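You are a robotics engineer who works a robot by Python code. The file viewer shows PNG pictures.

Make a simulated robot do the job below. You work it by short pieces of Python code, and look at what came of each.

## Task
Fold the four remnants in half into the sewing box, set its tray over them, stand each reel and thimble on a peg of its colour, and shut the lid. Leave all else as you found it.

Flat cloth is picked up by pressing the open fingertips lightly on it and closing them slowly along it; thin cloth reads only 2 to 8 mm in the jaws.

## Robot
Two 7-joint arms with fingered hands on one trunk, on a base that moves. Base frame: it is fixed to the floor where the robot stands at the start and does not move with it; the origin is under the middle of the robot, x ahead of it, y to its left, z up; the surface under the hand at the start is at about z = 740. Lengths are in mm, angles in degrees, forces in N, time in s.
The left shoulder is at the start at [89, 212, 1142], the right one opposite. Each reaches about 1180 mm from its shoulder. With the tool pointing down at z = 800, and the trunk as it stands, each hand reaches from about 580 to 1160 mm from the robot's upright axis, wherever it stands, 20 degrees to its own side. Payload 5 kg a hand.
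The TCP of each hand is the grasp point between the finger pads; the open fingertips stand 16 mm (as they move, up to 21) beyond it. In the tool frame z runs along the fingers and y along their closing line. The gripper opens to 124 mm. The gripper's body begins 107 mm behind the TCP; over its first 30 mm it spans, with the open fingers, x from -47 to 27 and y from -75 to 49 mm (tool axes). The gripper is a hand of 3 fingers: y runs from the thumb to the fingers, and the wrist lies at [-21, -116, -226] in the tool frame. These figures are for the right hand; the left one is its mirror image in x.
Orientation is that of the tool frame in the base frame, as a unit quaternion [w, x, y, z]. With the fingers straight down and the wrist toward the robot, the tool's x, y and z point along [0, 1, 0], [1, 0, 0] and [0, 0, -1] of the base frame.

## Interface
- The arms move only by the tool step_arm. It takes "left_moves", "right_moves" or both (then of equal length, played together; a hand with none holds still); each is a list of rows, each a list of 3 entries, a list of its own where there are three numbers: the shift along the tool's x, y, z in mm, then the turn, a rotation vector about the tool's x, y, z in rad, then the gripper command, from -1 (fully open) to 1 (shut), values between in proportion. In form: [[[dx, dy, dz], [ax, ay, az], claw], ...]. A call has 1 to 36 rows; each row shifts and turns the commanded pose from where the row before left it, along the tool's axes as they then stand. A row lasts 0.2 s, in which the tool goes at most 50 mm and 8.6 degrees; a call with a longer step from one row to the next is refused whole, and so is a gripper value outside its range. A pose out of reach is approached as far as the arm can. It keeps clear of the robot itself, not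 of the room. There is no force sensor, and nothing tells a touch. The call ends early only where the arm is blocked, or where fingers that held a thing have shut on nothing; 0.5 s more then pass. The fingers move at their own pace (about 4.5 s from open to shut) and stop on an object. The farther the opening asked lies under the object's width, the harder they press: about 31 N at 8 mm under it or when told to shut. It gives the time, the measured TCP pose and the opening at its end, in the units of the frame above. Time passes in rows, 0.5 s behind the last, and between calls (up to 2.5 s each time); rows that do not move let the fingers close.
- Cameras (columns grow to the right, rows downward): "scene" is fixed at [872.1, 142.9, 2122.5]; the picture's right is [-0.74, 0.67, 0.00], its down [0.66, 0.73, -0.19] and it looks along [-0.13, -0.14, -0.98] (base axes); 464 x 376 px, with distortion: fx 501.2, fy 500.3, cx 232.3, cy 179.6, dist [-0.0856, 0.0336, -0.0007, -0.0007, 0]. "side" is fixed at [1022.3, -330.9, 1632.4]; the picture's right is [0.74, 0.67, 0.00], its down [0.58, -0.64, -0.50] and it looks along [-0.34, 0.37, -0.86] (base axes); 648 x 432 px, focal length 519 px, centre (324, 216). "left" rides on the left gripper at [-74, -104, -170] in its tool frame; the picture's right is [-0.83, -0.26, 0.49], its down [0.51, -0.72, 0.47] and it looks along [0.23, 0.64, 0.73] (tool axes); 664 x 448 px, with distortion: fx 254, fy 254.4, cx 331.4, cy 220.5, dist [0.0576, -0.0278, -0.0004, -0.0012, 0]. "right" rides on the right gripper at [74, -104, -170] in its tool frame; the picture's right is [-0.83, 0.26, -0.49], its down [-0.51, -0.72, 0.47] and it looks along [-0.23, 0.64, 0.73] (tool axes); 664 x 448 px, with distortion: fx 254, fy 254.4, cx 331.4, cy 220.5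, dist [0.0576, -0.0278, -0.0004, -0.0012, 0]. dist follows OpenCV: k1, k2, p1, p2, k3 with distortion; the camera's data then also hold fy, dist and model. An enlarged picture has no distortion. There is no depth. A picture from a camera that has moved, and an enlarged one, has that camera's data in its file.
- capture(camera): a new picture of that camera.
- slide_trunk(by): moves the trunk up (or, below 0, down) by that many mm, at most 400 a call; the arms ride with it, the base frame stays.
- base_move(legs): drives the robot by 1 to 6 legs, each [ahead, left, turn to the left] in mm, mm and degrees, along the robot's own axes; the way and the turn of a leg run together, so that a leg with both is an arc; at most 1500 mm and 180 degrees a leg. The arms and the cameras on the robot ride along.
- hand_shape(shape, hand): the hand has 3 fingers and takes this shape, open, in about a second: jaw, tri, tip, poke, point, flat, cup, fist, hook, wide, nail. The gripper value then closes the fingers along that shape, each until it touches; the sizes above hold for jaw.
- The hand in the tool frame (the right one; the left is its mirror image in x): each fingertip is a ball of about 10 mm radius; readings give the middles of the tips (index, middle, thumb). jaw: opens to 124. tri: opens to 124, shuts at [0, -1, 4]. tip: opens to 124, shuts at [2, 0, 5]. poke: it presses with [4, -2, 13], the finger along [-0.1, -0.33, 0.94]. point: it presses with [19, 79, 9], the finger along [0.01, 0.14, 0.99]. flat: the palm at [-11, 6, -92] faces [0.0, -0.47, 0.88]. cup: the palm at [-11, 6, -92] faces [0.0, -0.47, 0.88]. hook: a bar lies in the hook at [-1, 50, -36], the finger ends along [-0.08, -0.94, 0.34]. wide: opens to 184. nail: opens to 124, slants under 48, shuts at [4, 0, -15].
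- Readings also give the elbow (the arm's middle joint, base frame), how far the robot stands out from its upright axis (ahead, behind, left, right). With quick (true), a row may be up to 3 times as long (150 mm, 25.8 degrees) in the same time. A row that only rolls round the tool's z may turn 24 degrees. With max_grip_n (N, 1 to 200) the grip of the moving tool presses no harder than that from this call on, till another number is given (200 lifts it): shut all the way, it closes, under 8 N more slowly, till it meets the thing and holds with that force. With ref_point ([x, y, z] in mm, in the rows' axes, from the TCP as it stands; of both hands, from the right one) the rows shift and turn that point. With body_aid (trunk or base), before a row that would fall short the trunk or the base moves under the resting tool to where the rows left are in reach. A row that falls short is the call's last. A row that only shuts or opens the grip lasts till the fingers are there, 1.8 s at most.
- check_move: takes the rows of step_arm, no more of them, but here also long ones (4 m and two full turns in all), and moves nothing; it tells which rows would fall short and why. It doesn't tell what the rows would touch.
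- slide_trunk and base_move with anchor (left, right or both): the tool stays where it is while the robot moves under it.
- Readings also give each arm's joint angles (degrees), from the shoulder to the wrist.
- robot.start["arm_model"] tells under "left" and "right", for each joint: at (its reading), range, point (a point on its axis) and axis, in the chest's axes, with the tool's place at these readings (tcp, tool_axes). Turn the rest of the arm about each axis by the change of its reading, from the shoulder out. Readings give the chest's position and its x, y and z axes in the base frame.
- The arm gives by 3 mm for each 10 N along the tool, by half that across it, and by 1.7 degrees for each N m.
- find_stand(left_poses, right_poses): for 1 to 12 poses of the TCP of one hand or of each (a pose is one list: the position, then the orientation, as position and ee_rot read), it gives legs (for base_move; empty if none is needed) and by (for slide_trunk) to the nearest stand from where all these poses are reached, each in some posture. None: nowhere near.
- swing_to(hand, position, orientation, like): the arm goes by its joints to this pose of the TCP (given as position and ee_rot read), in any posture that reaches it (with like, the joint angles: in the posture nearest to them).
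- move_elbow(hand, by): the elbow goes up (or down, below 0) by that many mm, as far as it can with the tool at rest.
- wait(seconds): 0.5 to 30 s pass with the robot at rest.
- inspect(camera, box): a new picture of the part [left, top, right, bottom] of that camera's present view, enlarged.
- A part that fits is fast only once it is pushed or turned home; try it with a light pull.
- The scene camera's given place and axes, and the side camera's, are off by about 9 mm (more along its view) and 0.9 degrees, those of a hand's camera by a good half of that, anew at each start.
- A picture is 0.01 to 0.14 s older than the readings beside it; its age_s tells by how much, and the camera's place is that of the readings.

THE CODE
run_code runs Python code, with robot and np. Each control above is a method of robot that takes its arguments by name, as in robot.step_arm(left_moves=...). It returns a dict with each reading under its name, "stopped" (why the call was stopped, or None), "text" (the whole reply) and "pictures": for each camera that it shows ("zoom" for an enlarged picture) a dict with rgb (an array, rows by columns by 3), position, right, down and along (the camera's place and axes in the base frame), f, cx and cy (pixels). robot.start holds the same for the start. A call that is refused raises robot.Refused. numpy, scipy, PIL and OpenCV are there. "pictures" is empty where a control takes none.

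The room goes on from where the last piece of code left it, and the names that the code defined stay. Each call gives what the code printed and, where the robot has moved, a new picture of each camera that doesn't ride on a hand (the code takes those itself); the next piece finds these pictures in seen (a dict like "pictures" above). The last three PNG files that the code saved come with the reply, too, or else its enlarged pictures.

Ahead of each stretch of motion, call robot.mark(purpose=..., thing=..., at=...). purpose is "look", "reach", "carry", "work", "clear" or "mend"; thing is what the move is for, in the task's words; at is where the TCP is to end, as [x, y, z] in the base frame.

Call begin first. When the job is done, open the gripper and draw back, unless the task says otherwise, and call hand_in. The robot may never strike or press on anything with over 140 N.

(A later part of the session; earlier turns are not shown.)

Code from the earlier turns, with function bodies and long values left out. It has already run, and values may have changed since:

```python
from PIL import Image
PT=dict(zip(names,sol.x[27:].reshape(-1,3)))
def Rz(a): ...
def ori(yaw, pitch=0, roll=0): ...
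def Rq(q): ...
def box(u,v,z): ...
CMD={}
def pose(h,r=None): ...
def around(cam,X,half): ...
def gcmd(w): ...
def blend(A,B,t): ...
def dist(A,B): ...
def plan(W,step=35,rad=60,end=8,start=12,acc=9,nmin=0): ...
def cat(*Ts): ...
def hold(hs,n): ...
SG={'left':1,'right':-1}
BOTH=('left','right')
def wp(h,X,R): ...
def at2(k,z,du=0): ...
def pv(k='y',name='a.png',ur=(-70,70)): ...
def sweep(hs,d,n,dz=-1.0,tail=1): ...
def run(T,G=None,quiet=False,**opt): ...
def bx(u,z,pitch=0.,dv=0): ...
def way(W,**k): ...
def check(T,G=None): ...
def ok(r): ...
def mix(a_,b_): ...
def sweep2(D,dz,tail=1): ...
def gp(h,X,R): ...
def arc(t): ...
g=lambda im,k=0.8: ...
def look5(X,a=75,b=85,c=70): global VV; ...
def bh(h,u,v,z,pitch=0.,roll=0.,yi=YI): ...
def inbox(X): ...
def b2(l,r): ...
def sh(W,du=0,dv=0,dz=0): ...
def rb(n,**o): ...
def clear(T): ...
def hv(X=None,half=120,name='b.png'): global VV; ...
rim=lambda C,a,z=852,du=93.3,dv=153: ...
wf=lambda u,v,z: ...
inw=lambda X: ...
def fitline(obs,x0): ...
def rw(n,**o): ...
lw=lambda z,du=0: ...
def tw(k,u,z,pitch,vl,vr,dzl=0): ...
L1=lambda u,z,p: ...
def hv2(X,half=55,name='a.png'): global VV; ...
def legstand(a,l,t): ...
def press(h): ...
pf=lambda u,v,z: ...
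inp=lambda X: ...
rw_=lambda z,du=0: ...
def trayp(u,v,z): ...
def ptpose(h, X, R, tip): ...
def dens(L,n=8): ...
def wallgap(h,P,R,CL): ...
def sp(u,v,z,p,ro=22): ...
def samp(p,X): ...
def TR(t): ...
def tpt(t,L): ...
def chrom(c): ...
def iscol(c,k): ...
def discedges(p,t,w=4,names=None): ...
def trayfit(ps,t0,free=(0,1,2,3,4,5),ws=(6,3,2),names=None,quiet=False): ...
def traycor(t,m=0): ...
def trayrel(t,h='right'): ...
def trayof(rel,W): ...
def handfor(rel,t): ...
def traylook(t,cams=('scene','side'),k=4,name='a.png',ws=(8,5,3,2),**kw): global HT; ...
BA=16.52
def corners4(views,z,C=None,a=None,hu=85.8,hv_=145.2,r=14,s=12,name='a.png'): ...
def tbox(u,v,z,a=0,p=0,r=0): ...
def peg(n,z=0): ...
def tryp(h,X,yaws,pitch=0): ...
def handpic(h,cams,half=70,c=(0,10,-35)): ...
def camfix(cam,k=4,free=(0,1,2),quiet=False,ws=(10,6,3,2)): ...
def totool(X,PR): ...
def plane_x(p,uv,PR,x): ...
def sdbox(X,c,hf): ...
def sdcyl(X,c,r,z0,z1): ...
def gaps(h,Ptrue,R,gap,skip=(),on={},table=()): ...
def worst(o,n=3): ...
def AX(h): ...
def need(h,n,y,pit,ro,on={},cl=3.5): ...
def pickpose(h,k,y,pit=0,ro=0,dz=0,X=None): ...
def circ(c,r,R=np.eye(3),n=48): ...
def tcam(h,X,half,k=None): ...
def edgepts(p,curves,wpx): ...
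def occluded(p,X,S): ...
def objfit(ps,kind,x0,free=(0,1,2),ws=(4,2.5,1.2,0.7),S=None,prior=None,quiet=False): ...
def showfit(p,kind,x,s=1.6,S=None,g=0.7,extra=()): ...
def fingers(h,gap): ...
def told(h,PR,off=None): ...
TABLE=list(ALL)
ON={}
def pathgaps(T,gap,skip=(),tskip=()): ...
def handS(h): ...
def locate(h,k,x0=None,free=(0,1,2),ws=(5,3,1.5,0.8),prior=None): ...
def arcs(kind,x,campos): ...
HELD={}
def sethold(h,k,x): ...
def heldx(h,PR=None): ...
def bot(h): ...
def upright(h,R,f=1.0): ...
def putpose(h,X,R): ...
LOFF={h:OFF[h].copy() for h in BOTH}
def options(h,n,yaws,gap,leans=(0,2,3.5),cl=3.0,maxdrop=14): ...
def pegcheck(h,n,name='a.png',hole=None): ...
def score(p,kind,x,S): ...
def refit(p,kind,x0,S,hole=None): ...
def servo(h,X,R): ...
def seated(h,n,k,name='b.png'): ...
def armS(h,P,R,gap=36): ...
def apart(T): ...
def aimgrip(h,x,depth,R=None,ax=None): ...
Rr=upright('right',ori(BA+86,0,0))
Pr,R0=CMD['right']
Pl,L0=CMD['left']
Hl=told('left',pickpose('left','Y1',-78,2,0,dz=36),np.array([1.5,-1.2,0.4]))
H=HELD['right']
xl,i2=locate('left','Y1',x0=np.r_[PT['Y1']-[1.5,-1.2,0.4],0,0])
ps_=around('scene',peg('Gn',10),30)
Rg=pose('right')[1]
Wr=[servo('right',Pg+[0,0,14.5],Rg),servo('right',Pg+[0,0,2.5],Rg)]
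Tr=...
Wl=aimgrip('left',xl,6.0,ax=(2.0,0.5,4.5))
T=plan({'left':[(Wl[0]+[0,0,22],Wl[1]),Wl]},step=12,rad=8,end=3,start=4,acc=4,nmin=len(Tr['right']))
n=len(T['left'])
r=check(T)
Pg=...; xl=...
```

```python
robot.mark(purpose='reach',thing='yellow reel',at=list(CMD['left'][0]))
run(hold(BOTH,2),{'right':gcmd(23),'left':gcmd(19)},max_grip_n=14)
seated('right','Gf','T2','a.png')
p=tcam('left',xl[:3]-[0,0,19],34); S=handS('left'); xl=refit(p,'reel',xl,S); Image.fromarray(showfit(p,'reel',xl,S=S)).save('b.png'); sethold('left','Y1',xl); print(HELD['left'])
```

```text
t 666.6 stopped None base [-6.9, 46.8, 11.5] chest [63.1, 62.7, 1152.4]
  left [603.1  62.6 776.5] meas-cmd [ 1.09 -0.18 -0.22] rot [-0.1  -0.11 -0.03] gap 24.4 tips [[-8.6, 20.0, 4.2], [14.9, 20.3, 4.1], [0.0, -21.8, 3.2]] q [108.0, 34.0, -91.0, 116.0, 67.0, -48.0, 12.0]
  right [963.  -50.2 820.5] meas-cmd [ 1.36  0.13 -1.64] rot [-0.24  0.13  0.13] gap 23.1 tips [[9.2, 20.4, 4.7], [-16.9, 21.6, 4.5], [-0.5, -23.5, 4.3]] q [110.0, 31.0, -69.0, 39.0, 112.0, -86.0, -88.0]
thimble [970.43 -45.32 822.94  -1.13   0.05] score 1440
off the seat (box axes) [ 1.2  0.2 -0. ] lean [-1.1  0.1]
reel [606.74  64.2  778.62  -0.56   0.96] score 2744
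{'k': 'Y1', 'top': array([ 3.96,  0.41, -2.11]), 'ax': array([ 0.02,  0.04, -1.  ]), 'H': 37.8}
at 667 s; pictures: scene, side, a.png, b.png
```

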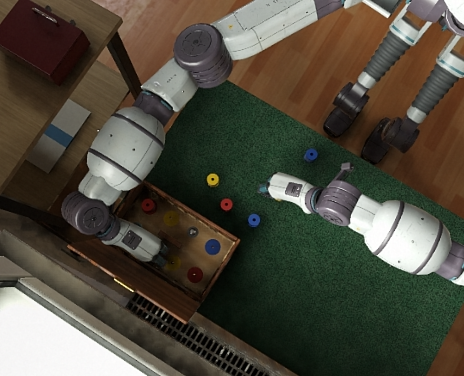

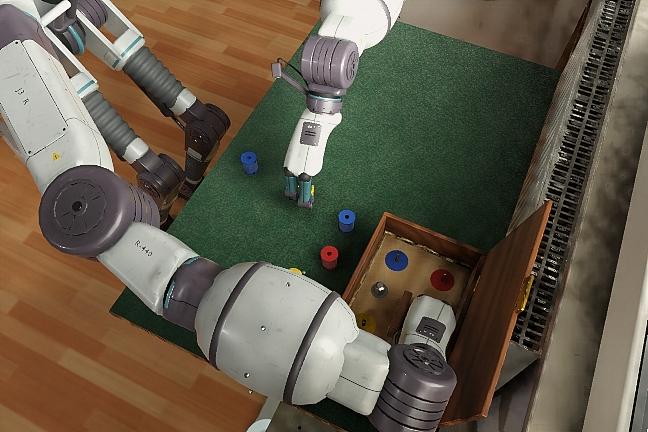

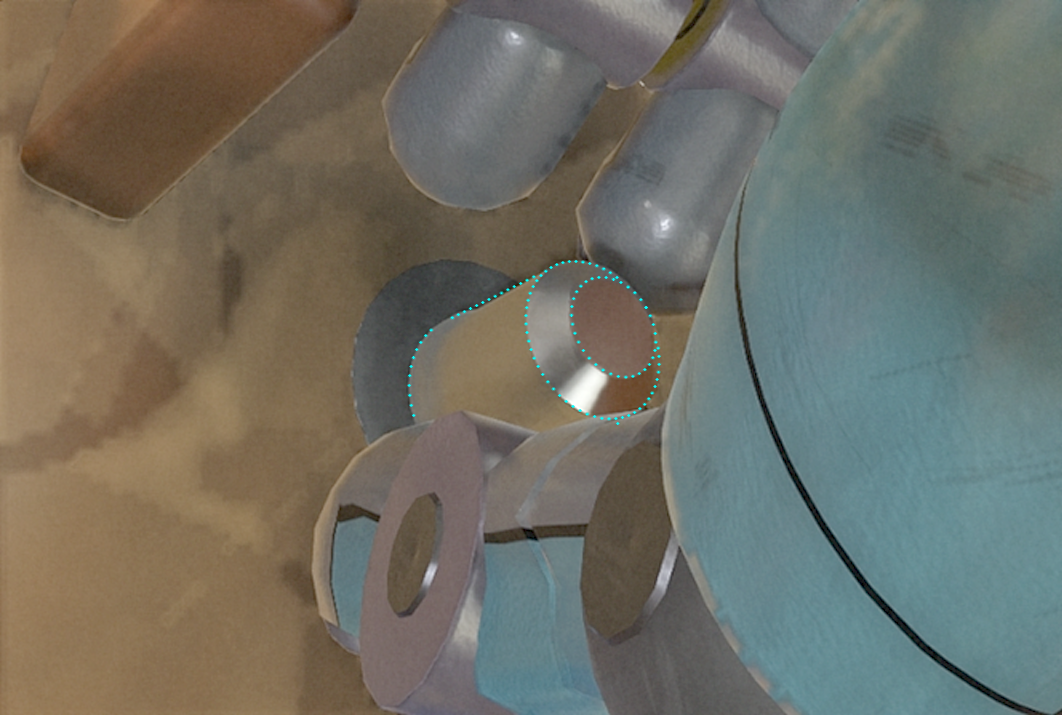

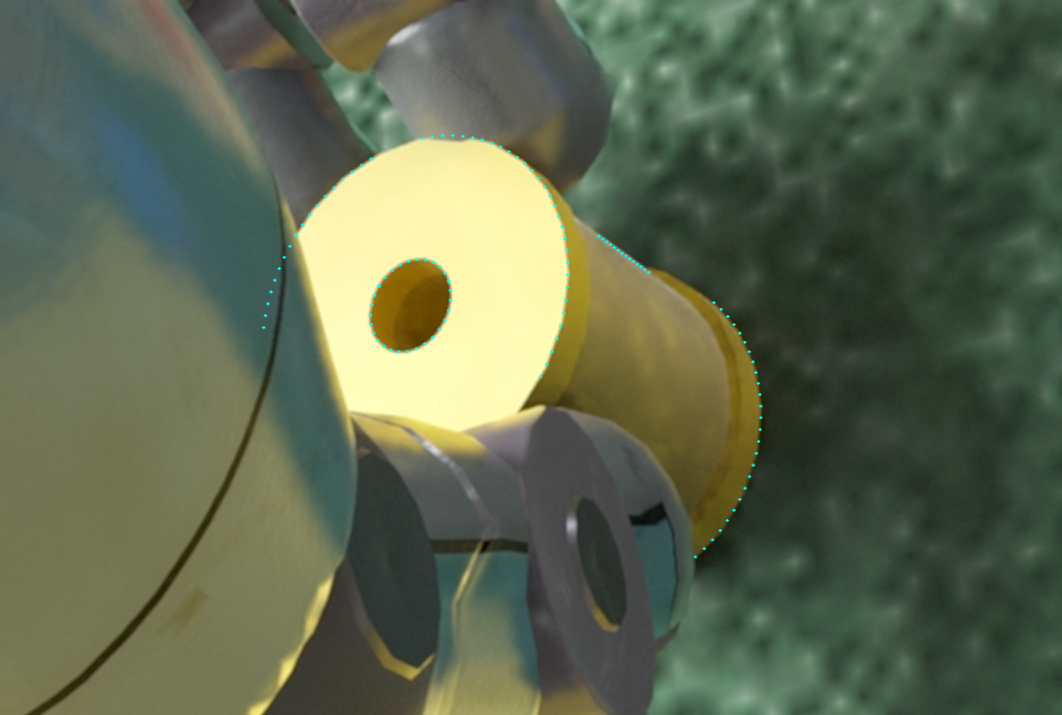

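```python
ON['Gf']='T2'; TABLE.remove('Y1')
op=options('left','Yf',(-80,-84,-88),36,cl=7,leans=(0,2))
Rl=upright('left',ori(BA-85,0,0)); print(worst(gaps('left',putpose('left',peg('Yf',1),Rl)[0],Rl,36,skip=['Yf'],on=ON)))
Pr,R0=CMD['right']; Pl,L0=CMD['left']
Hr=told('right',pickpose('right','Y2',48,2,0,dz=36),np.array([-1.1,-5.8,-1.2]))
Wr=[(Pr+[0,0,85],R0),(Hr[0]+Rz(BA)@[5,-45,95],Hr[1]),(Hr[0]+[0,0,40],Hr[1]),Hr]
LO=np.array([1.6,0.9,-0.3])
Wl=[(Pl+[0,0,110],L0),told('left',putpose('left',box(-70,165,880),Rl),LO),told('left',putpose('left',peg('Yf',78),Rl),LO),told('left',putpose('left',peg('Yf',28),Rl),LO)]
T=plan({'left':Wl,'right':Wr},step=36,rad=[35,60,30],end=4,start=5,acc=7)
pathgaps(T,{'left':24,'right':40}); apart(T); print([inbox(P+LO+R@bot('left')).round().tolist() for P,R in T['left']]); r=check(T)
```

```text
(-84, 0, 0, 0, [('back', 8.6), ('Gf', 15.3)])
(-88, 0, 0, 0, [('back', 12.3), ('Gf', 14.5)])
(-84, 2, 0, 0, [('back', 7.2), ('Gf', 15.5)])
(-84, 2, 45, 0, [('back', 7.6), ('Gf', 16.8)])
(-84, 2, 90, 0, [('back', 8.6), ('Gf', 17.3)])
(-84, 2, 135, 0, [('back', 9.7), ('Gf', 16.7)])
[('back', 9.5), ('Gf', 15.8), ('lid', 20.6)]
left table:25 table:38 table:56 B2:79 B2:100 B2:105 left:94 front:72 left:54 left:42 left:44 front:47 left:46 left:50 handle:57 lid:51 lid:36 lid:28 back:21 back:16 back:14
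right Gf:10 Gf:13 back:13 back:20 lid:33 handle:49 handle:50 front:42 front:40 front:41 front:54 front:61 front:61 front:56 front:52 front:50 front:49 Y2:43 Y2:33 Y2:26 Y2:23
apart [244, 242, 239, 235, 235, 225, 174, 128, 94, 85, 91, 98, 101, 109, 126, 144, 160, 160, 159, 158, 158] joint margin 21
[[-265.0, 181.0, 746.0], [-265.0, 181.0, 759.0], [-265.0, 181.0, 778.0], [-265.0, 181.0, 803.0], [-262.0, 181.0, 835.0], [-238.0, 179.0, 855.0], [-209.0, 176.0, 859.0], [-181.0, 174.0, 863.0], [-152.0, 172.0, 868.0], [-123.0, 169.0, 872.0], [-92.0, 163.0, 876.0], [-61.0, 148.0, 878.0], [-34.0, 125.0, 879.0], [-11.0, 99.0, 878.0], [11.0, 75.0, 877.0], [29.0, 55.0, 876.0], [43.0, 40.0, 869.0], [48.0, 34.0, 852.0], [48.0, 34.0, 839.0], [48.0, 34.0, 830.0], [48.0, 34.0, 826.0]]
21 rows: every row is in reach
at 667 s; pictures: scene, side
```

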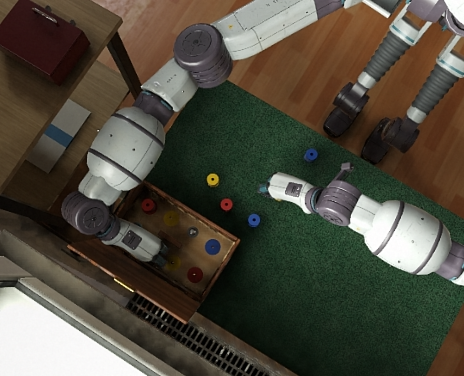

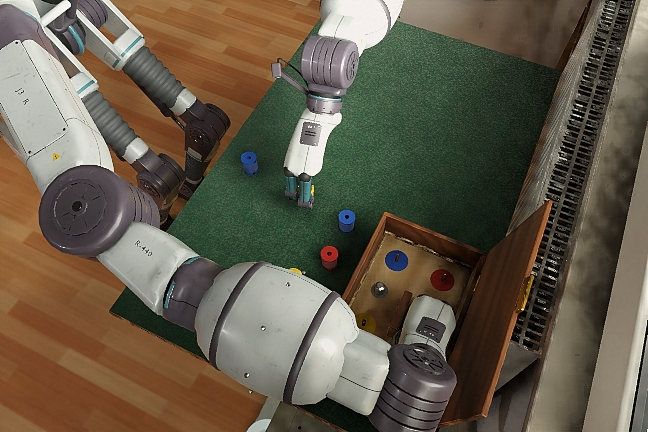

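```python
robot.mark(purpose='carry',thing='yellow reel',at=list(Wl[-1][0]-[0,0,26]))
run(T,{'left':gcmd(19),'right':[gcmd(23)]*6+[gcmd(43)]})
LOFF['left']=LO; Pg=pegcheck('left','Yf')
xr,i2=locate('right','Y2',x0=np.r_[PT['Y2']-[-1.1,-5.8,-1.2],0,0]); Image.fromarray(i2).save('b.png')
ps_=around('side',peg('Gf',10),30); Image.fromarray(showfit(ps_,'thimble',np.r_[peg('Gf',22.6),0,0],g=0.55,s=1.6)).save('c.png')
```

```text
t 671.3 stopped None base [-6.9, 46.8, 11.5] chest [63.1, 62.8, 1153.2]
  left [943.7  10.5 860.6] meas-cmd [ 0.71 -0.52 -1.16] rot [ 0.05 -0.17  0.16] gap 22.9 tips [[-8.2, 19.5, 5.4], [15.0, 20.5, 4.9], [0.0, -21.8, 3.2]] q [115.0, -2.0, -78.0, 40.0, 102.0, -61.0, -46.0]
  right [719.9 -82.7 811.4] meas-cmd [ 1.76  0.28 -1.72] rot [-0.01 -0.02  0.05] gap 40.8 tips [[9.3, 31.5, 5.1], [-15.8, 30.9, 4.8], [0.6, -31.7, 3.8]] q [101.0, 70.0, -77.0, 111.0, 90.0, -48.0, -16.0]
tray [911.42 -33.84 798.44  16.28  -0.2    0.56] dr -0.1 rms 0.23 [('left', {'Rn': 40, 'Yn': 58, 'Gn': 43, 'Bn': 56, 'Bf': 37, 'Gf': 26, 'Yf': 20, 'Rf': 60})]
reel [947.82  11.71 862.45   0.09   0.01] score 1614
moved in grip [ 0.36  0.07 -0.36  0.04  0.19]
true-told [ 0.6  1.  -1.1] bottom - peg (box axes) [-0.08 -0.32 25.71] lean [0.1 0. ]
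reel [722.23 -82.97 779.59   0.     0.  ] n 151 inl 146
right Y2 true-told [-1.4 -6.4 -1.4] in tool [-2.2 -0.4 31.8]
at 671 s; pictures: scene, side, a.png, b.png, c.png
```

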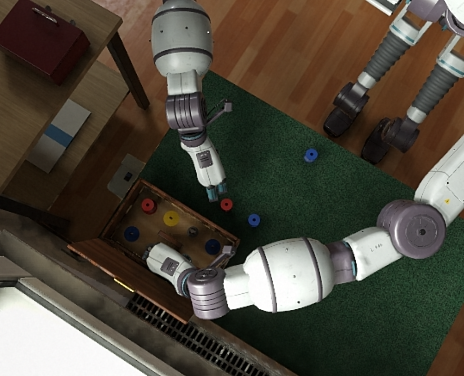

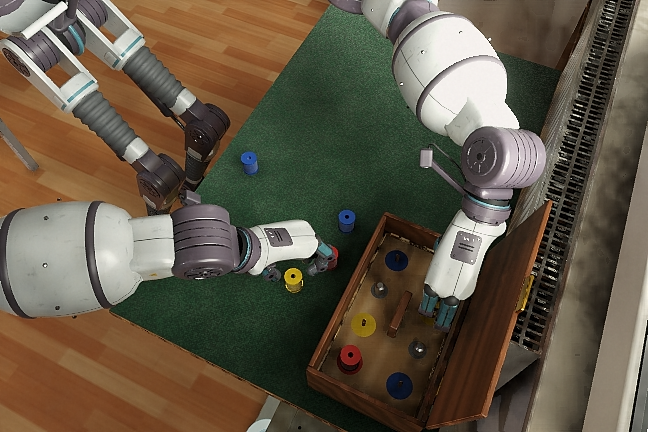

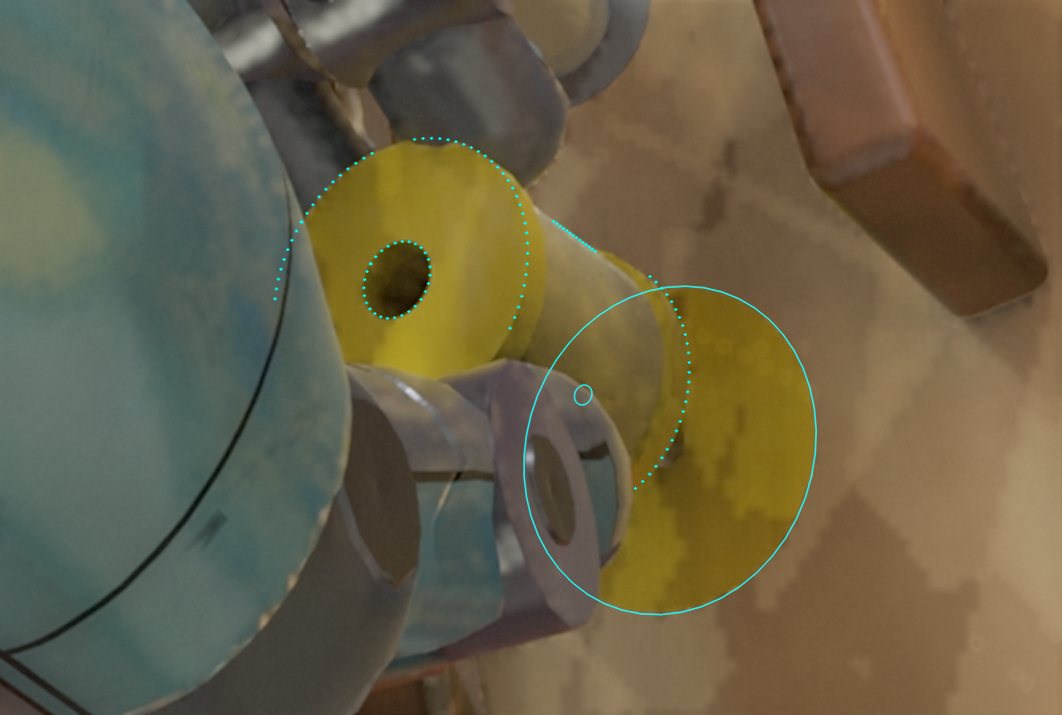

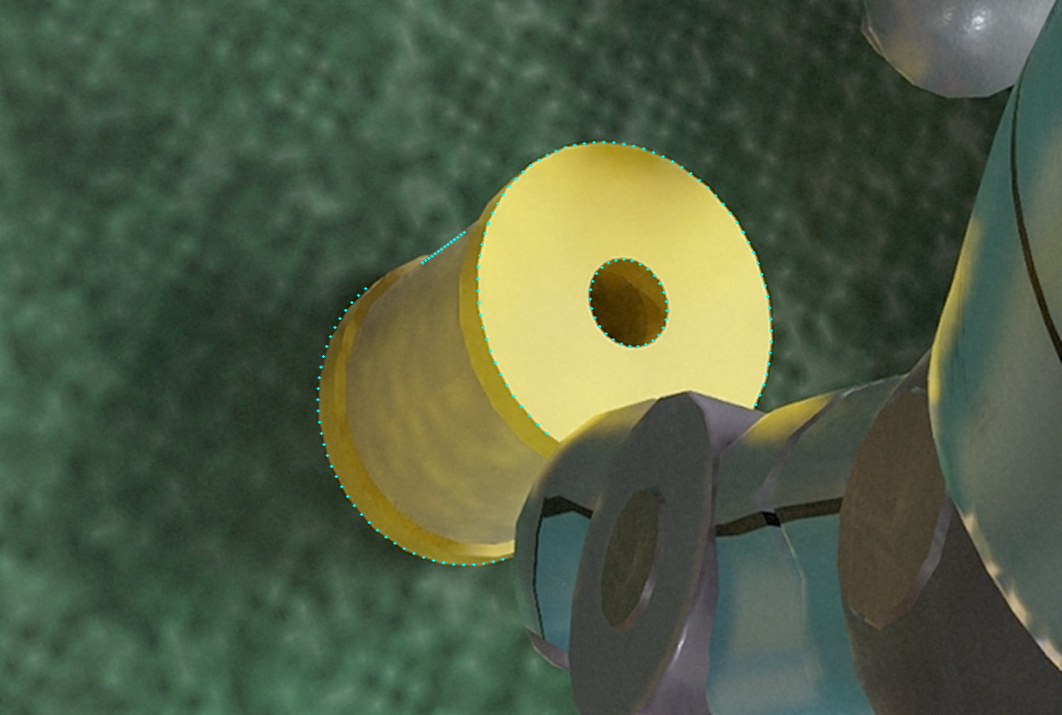

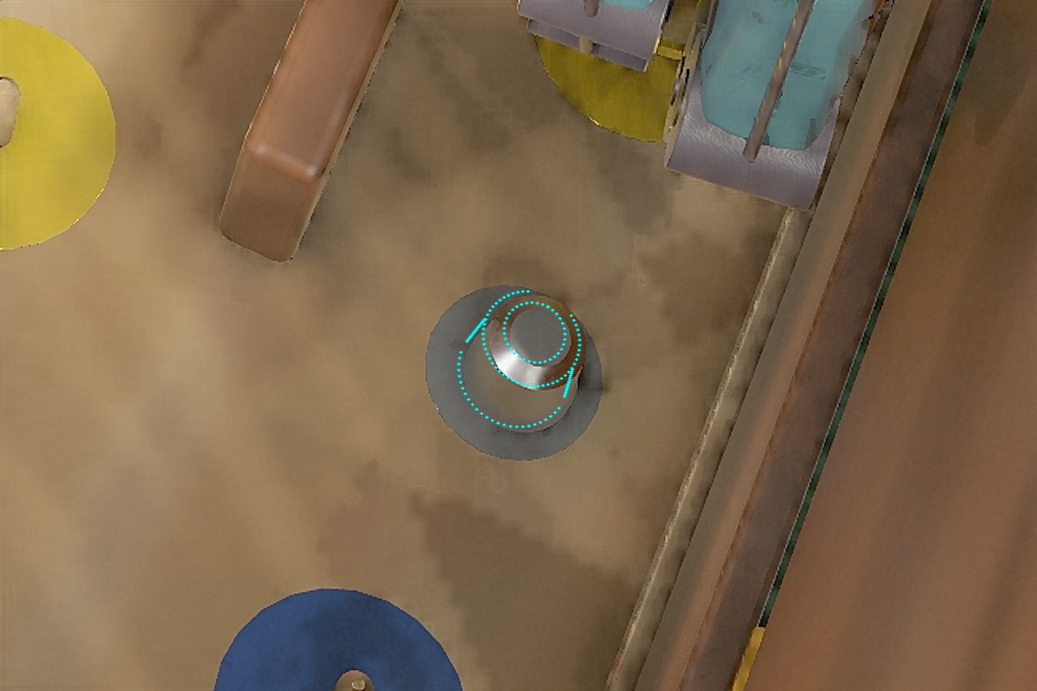

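```python
def setdown(hp,n,Pg,drop,hg=None,k=None,xg=None,R=None,depth=6.0,relgap=35):
    """hp lowers its reel on peg n while hg goes down round reel k; then hp opens and hg closes"""
    R=pose(hp)[1] if R is None else R; b=pose(hp)[0]+pose(hp)[1]@bot(hp)
    W=[servo(hp,Pg+[0,0,max(24.5,b[2]-Pg[2]-1.5)],R),servo(hp,Pg+[0,0,drop],R)]
    far=np.linalg.norm((W[0][0]-CMD[hp][0])[:2])>0.8 or dist(W[0],CMD[hp])>3
    Tp=cat(plan({hp:W[:1]},step=6,end=3,start=3,acc=3,nmin=2),{hp:[blend(W[0],W[1],f) for f in(0.1,0.25,0.45,0.68,0.88,1)]}) if far else {hp:[blend(CMD[hp],W[1],f) for f in(0.06,0.16,0.3,0.5,0.72,0.9,1)]}
    T=Tp
    if hg:
        Wg=aimgrip(hg,xg,depth,ax=(2.8*SG[hg],0.4,4.5))
        T=plan({hg:[(Wg[0]+[0,0,22],Wg[1]),Wg]},step=12,rad=8,end=3,start=4,acc=4,nmin=len(Tp[hp]))
        m=len(T[hg]); T[hp]=Tp[hp]+[Tp[hp][-1]]*(m-len(Tp[hp]))
    if not ok(check(T)): return
    run(T); Pg=pegcheck(hp,n); P,Rm=pose(hp); e=P+Rm@bot(hp)-Pg; w=gaps(hp,P+LOFF[hp],Rm,relgap,skip=[n],on=ON); print(worst(w))
    good=np.hypot(*e[:2])<2.2 and abs(e[2]-drop)<2.5 and min(w.values())>1.5
    if hg:
        xg,im=locate(hg,k,x0=xg,ws=(2,1,0.6)); Image.fromarray(im).save('b.png'); P,Rm=pose(hg); eg=Rm.T@(xg[:3]-[0,0,depth]-P)-[2.8*SG[hg],0.4,4.5]; print('grip error',eg.round(1)); good=good and np.abs(eg).max()<1.8
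    if not good: print('NOT GOOD'); return xg
    if hg: robot.mark(purpose='reach',thing={'R':'red','Y':'yellow','B':'blue'}[k[0]]+' reel',at=list(CMD[hg][0]))
    else: robot.mark(purpose='clear',thing='reel',at=list(CMD[hp][0]+[0,0,60]))
    run(hold([hp]+([hg] if hg else []),2),{hp:gcmd(relgap),**({hg:gcmd(19)} if hg else {})},max_grip_n=14)
    seated(hp,n,HELD[hp]['k'],'a.png'); ON[n]=HELD[hp]['k']
    if hg:
        p=tcam(hg,xg[:3]-[0,0,19],34); S=handS(hg); xg=refit(p,'reel',xg,S); Image.fromarray(showfit(p,'reel',xg,S=S)).save('b.png'); sethold(hg,k,xg); print(HELD[hg]); TABLE.remove(k)
    return xg
print(SG)
xr=setdown('left','Yf',Pg,1.2,'right','Y2',xr)
```

```text
{'left': 1, 'right': -1}
7 rows: every row is in reach

t 673.1 stopped None base [-6.9, 46.8, 11.5] chest [62.6, 62.7, 1153.4]
  right [719.4 -82.1 779.4] meas-cmd [ 1.69  0.45 -0.4 ] rot [-0.01 -0.02  0.05] gap 40.8 tips [[9.3, 31.5, 5.1], [-15.8, 30.9, 4.8], [0.6, -31.7, 3.8]] q [98.0, 69.0, -77.0, 110.0, 89.0, -45.0, -17.0]
  left [944.2  10.5 836.9] meas-cmd [ 1.23 -0.86 -0.35] rot [ 0.05 -0.17  0.16] gap 22.9 tips [[-8.2, 19.5, 5.4], [15.0, 20.5, 4.9], [0.0, -21.8, 3.2]] q [115.0, -2.0, -83.0, 39.0, 106.0, -59.0, -48.0]
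tray [911.47 -33.99 798.18  16.25  -0.2    0.55] dr -0.1 rms 0.17 [('left', {'Rn': 40, 'Yn': 57, 'Gn': 36, 'Bn': 50, 'Bf': 37, 'Gf': 27, 'Yf': 6, 'Rf': 60})]
reel [948.51  11.75 838.27  -0.03  -0.02] score 1375
moved in grip [ 0.19  0.04 -0.48 -0.13 -0.03]
true-told [ 0.5  1.1 -0.8] bottom - peg (box axes) [ 0.57 -0.38  1.8 ] lean [-0. -0.]
[('back', 9.5), ('Gf', 17.2), ('lid', 20.7)]
reel [722.05 -82.72 779.51   0.     0.  ] n 164 inl 156
right Y2 true-told [-1.2 -6.6 -1.3] in tool [-2.7  0.6 -0.1]
grip error [ 0.1 -0.   1.4]
t 674.8 stopped None base [-6.9, 46.8, 11.5] chest [62.6, 62.7, 1153.4]
  left [944.2  10.5 836.6] meas-cmd [ 1.23 -0.86 -0.65] rot [ 0.05 -0.17  0.16] gap 33.3 tips [[-8.9, 27.1, 4.5], [14.6, 27.1, 5.2], [0.6, -29.2, 3.2]] q [115.0, -2.0, -83.0, 39.0, 106.0, -59.0, -48.0]
  right [719.4 -82.1 778.5] meas-cmd [ 1.69  0.45 -1.3 ] rot [-0.01 -0.02  0.05] gap 24.7 tips [[9.4, 19.2, 3.6], [-15.9, 21.4, 5.3], [0.6, -19.9, 2.7]] q [98.0, 69.0, -77.0, 110.0, 88.0, -45.0, -17.0]
reel [949.57  11.8  835.06   0.04   0.04] score 1870
off the seat (box axes) [ 1.6 -0.6 -1.4] lean [0. 0.]
reel [725.8  -82.19 780.27   0.65   2.19] score 2666
{'k': 'Y2', 'top': array([-5.82,  2.73, -1.68]), 'ax': array([-0.04,  0.04, -1.  ]), 'H': 37.8}
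at 675 s; pictures: scene, side, a.png, b.png
```

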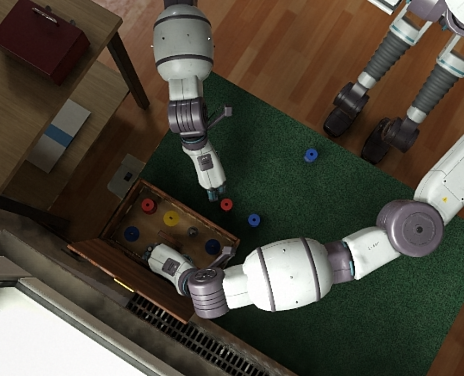

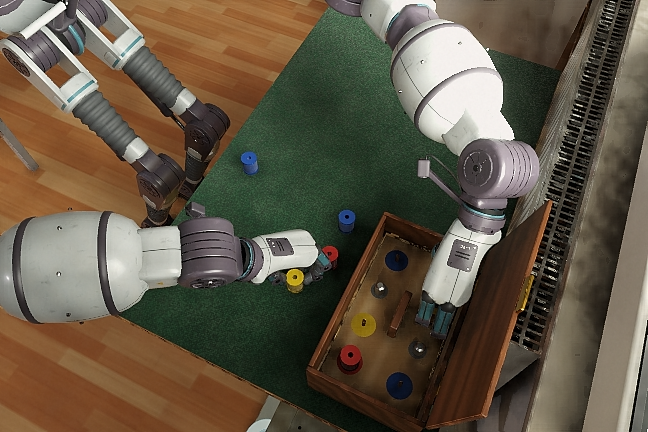

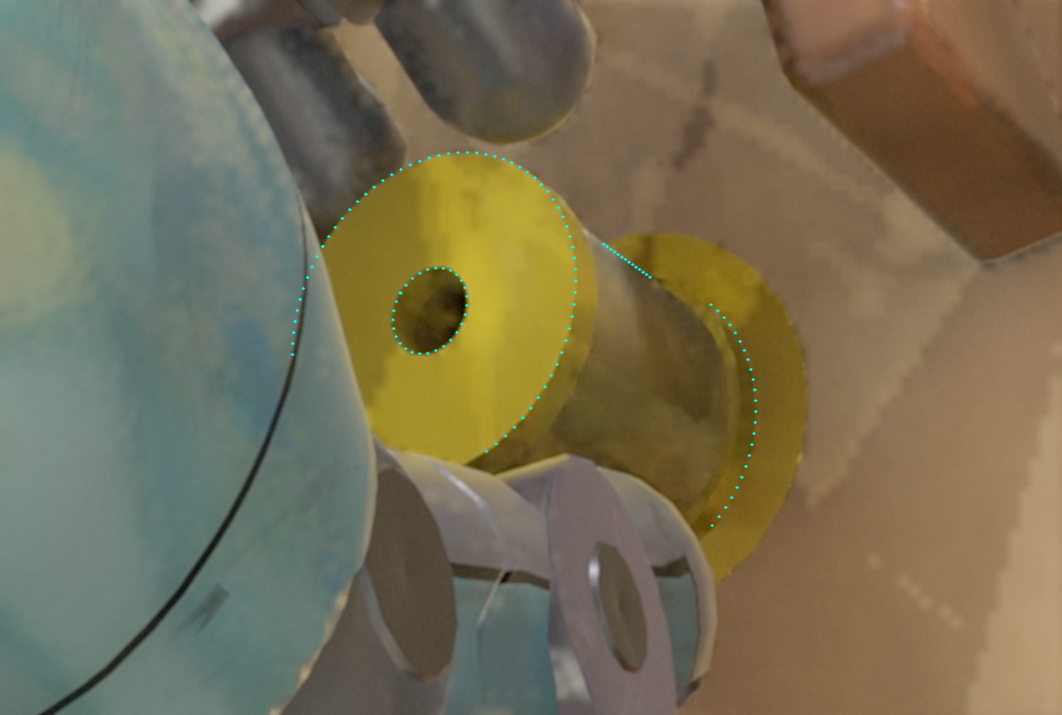

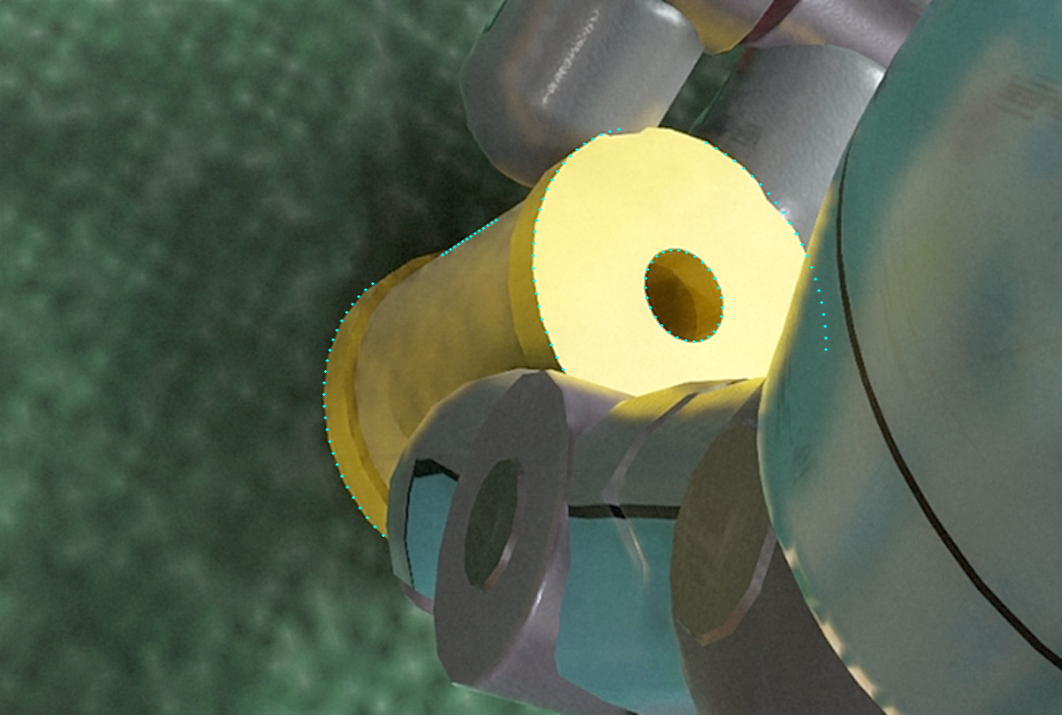

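```python
op=options('right','Yn',(76,80,84,88),36,cl=7,leans=(0,))
Rr=upright('right',ori(BA+82,0,0))
Pr,R0=CMD['right']; Pl,L0=CMD['left']
Hl=told('left',pickpose('left','R1',-80,2,0,dz=36),np.array([1.4,-0.2,0.2]))
Wl=[(Pl+[0,0,70],L0),wp('left',box(-60,150,912),Hl[1]),(Hl[0]+Rz(BA)@[-5,15,85],Hl[1]),Hl]
RO=np.array([-1.6,-5.9,-1.9])
Wr=[(Pr+[0,0,120],R0),told('right',putpose('right',box(-130,-35,878),ori(BA+68,2)),RO),told('right',putpose('right',peg('Yn',78),Rr),RO),told('right',putpose('right',peg('Yn',28),Rr),RO)]
T=plan({'left':Wl,'right':Wr},step=34,rad=[35,55,30],end=4,start=5,acc=7)
pathgaps(T,{'left':38,'right':24}); apart(T); print([inbox(P+RO+R@bot('right')).round().tolist() for P,R in T['right']]); r=check(T)
```

```text
(76, 0, 0, 1, [('front', 7.0), ('Rn', 7.7)])
(80, 0, 0, 2, [('Rn', 7.7), ('front', 10.6)])
(84, 0, 0, 2, [('Rn', 7.4), ('front', 14.3)])
(88, 0, 0, 3, [('Rn', 7.2), ('front', 13.1)])
left Yf:2 Yf:4 Yf:11 back:20 lid:28 lid:43 handle:52 left:46 left:45 left:44 front:40 front:37 front:47 front:44 front:38 front:36 R1:31 R1:23 R1:19
right R1:21 R1:28 R1:42 front:50 front:60 front:67 front:62 front:58 front:52 front:48 front:48 front:46 front:48 front:42 front:32 front:25 front:21 front:20 front:19
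apart [161, 158, 154, 149, 144, 137, 106, 77, 59, 46, 27, 24, 46, 64, 62, 60, 59, 58, 57] joint margin 21
[[-199.0, 2.0, 748.0], [-199.0, 2.0, 760.0], [-199.0, 2.0, 778.0], [-199.0, 2.0, 804.0], [-199.0, 2.0, 835.0], [-189.0, -3.0, 862.0], [-175.0, -11.0, 868.0], [-160.0, -19.0, 871.0], [-144.0, -27.0, 874.0], [-122.0, -32.0, 877.0], [-100.0, -34.0, 877.0], [-78.0, -34.0, 877.0], [-59.0, -34.0, 875.0], [-49.0, -34.0, 864.0], [-48.0, -33.0, 851.0], [-48.0, -33.0, 841.0], [-48.0, -33.0, 833.0], [-48.0, -33.0, 828.0], [-48.0, -33.0, 826.0]]
19 rows: every row is in reach
at 675 s; pictures: scene, side
```

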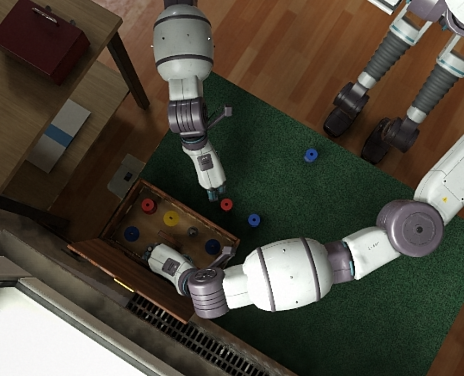

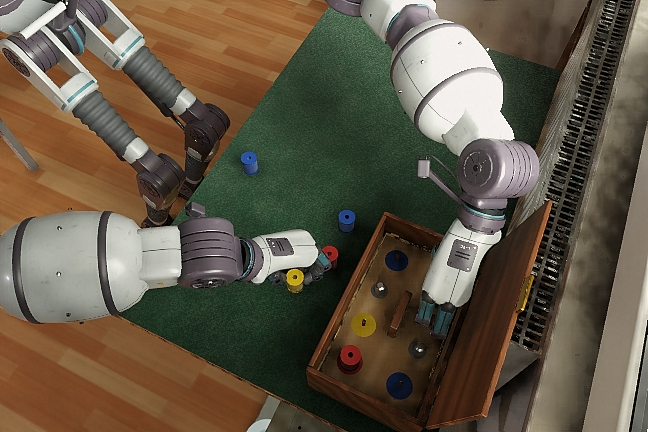

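```python
Wl=[(Pl+[0,0,70],L0),wp('left',box(-60,170,912),Hl[1]),(Hl[0]+Rz(BA)@[-12,45,85],Hl[1]),Hl]
T=plan({'left':Wl,'right':Wr},step=34,rad=[35,55,30],end=4,start=5,acc=7)
pathgaps(T,{'left':38,'right':24}); apart(T); r=check(T)
if ok(r):
    robot.mark(purpose='carry',thing='second yellow reel',at=list(Wr[-1][0]-[0,0,26]))
    run(T,{'right':gcmd(19),'left':[gcmd(35)]*6+[gcmd(43)]})
    LOFF['right']=RO; Pg=pegcheck('right','Yn')
    xl,i2=locate('left','R1',x0=np.r_[PT['R1']-[1.4,-0.2,0.2],0,0]); Image.fromarray(i2).save('b.png')
    ps_=around('scene',peg('Yf',20),40); Image.fromarray(showfit(ps_,'reel',np.r_[peg('Yf',37.8),0,0],g=0.55,s=2)).save('c.png')
```

```text
left Yf:2 Yf:4 Yf:10 back:19 lid:27 lid:41 handle:52 left:44 left:44 left:48 front:42 front:38 front:43 front:52 front:46 front:40 front:38 R1:29 R1:22 R1:19
right R1:21 R1:28 R1:42 front:50 front:60 front:68 front:63 front:59 front:55 front:50 front:48 front:47 front:47 front:47 front:39 front:30 front:24 front:21 front:20 front:19
apart [161, 158, 155, 150, 144, 140, 112, 87, 74, 69, 58, 50, 53, 73, 76, 70, 65, 61, 58, 57] joint margin 21
20 rows: every row is in reach

t 679.3 stopped None base [-6.9, 46.8, 11.5] chest [62.7, 62.8, 1153.1]
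  left [734.  -13.9 811.2] meas-cmd [ 0.41 -1.1  -0.52] rot [-0.08 -0.14 -0.28] gap 41.6 tips [[-9.3, 30.8, 5.5], [15.8, 30.2, 4.3], [-0.2, -31.3, 3.7]] q [116.0, 18.0, -94.0, 92.0, 84.0, -45.0, -1.0]
  right [873.  -76.2 862.1] meas-cmd [ 1.02  0.26 -1.44] rot [-0.11  0.02  0.08] gap 23.7 tips [[8.8, 17.8, 3.8], [-15.8, 20.9, 4.6], [0.3, -20.4, 3.0]] q [108.0, 48.0, -70.0, 72.0, 113.0, -77.0, -70.0]
tray [913.61 -27.01 800.48  16.08  -0.72  -0.34] dr -0.07 rms 0.27 [('right', {'Rn': 36, 'Yn': 28, 'Gn': 30, 'Bn': 57, 'Bf': 50, 'Gf': 7})]
reel [879.12 -72.5  864.05   0.97  -0.87] score 2429
moved in grip [ 0.83  0.21 -0.05  1.09 -0.89]
true-told [-1.4 -6.1 -2.2] bottom - peg (box axes) [ 2.78  0.18 26.19] lean [ 1.  -0.9]
reel [736.94 -11.86 778.24   0.     0.  ] n 144 inl 143
left R1 true-told [ 1.9 -0.5 -0. ] in tool [ 3.5 -1.8 32.9]
at 679 s; pictures: scene, side, a.png, b.png, c.png
```

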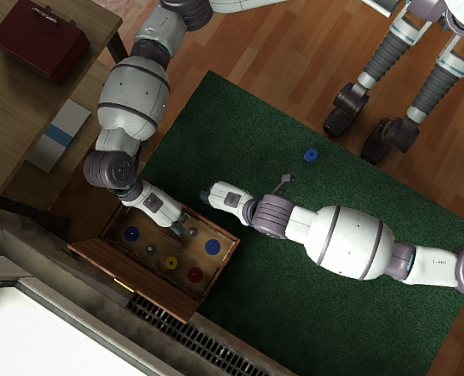

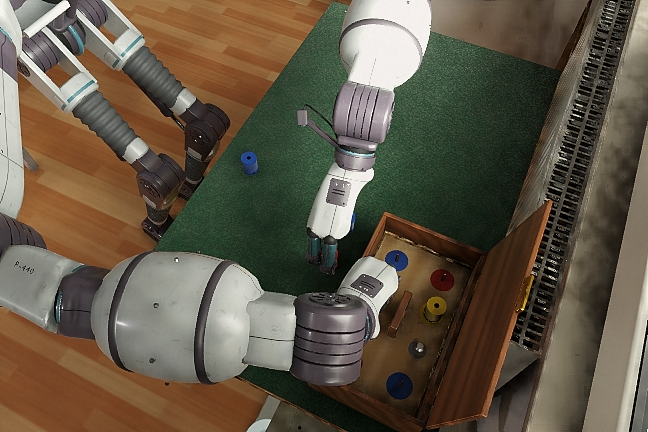

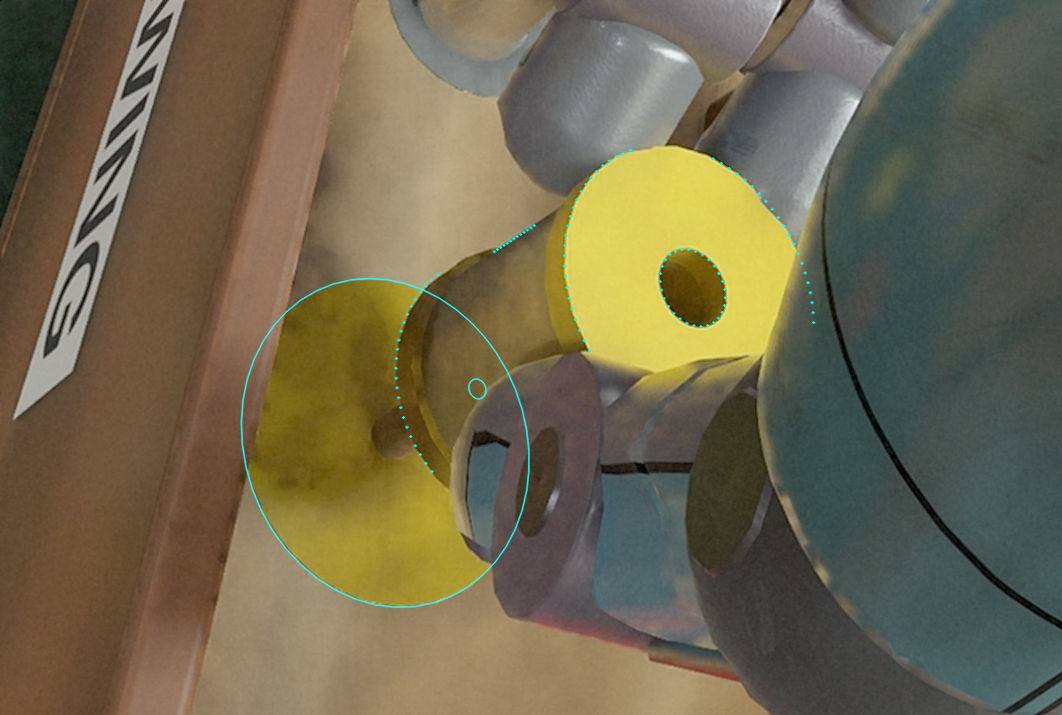

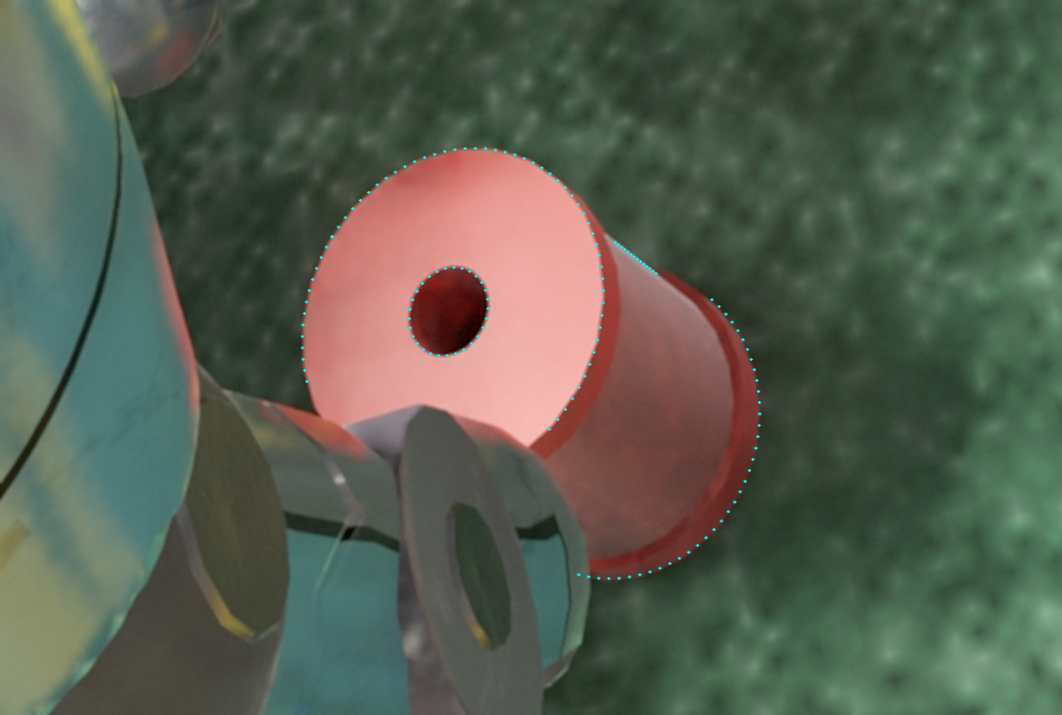

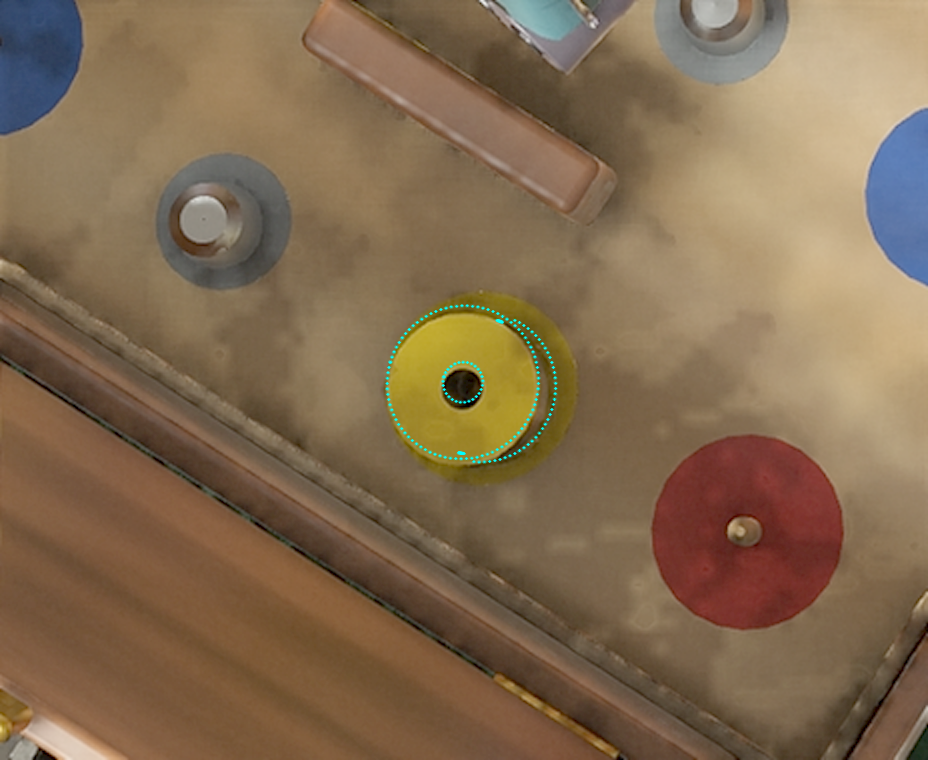

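```python
xl=setdown('right','Yn',Pg,1.5,'left','R1',xl,depth=5.0,relgap=36)
```

```text
8 rows: every row is in reach

t 681.2 stopped None base [-6.9, 46.8, 11.5] chest [63.1, 62.6, 1152.6]
  left [734.7 -12.  778. ] meas-cmd [ 0.93 -0.49 -0.24] rot [-0.08 -0.14 -0.17] gap 41.6 tips [[-9.3, 30.8, 5.5], [15.8, 30.2, 4.3], [-0.2, -31.3, 3.7]] q [114.0, 18.0, -96.0, 91.0, 82.0, -43.0, -2.0]
  right [870.5 -77.1 837.7] meas-cmd [ 1.13  0.33 -1.16] rot [-0.11  0.02  0.08] gap 24.7 tips [[8.8, 17.8, 3.8], [-15.8, 20.9, 4.6], [0.0, -20.5, 3.3]] q [106.0, 49.0, -70.0, 72.0, 113.0, -76.0, -71.0]
tray [913.79 -26.68 799.97  16.09  -0.66  -0.3 ] dr -0.07 rms 0.28 [('right', {'Rn': 35, 'Yn': 6, 'Gn': 20, 'Bn': 43, 'Bf': 51, 'Gf': 15})]
reel [876.56 -73.5  839.8    0.15  -0.94] score 2164
moved in grip [-0.05 -0.1   0.14 -0.82 -0.07]
true-told [-1.6 -6.4 -1.7] bottom - peg (box axes) [-0.32 -0.84  2.4 ] lean [ 0.2 -0.9]
[('Rn', 7.9), ('front', 10.9), ('handle', 14.7)]
reel [737.32 -12.35 777.99   0.     0.  ] n 147 inl 142
left R1 true-told [ 1.5 -0.   0.2] in tool [2.2 1.5 0.1]
grip error [-0.6  0.9  0.6]
t 682.7 stopped None base [-6.9, 46.8, 11.5] chest [63.0, 62.5, 1152.6]
  right [870.6 -77.1 837.7] meas-cmd [ 1.23  0.33 -1.16] rot [-0.11  0.02  0.08] gap 34.3 tips [[8.8, 27.2, 4.9], [-15.8, 26.8, 5.4], [0.6, -29.4, 4.7]] q [106.0, 49.0, -70.0, 72.0, 113.0, -75.0, -71.0]
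  left [734.5 -12.  777.2] meas-cmd [ 0.73 -0.49 -1.04] rot [-0.08 -0.14 -0.17] gap 23.9 tips [[-7.7, 20.0, 4.1], [15.4, 21.0, 5.4], [-0.5, -20.7, 2.7]] q [114.0, 18.0, -96.0, 91.0, 82.0, -43.0, -2.0]
reel [876.87 -72.91 836.53  -0.02  -0.42] score 2714
off the seat (box axes) [-0.5 -0.3 -0.9] lean [-0.  -0.4]
reel [738.57 -11.05 778.89  -1.32   1.46] score 2538
{'k': 'R1', 'top': array([ 4.07,  1.02, -1.64]), 'ax': array([ 0.03,  0.03, -1.  ]), 'H': 37.8}
at 683 s; pictures: scene, side, a.png, b.png
```

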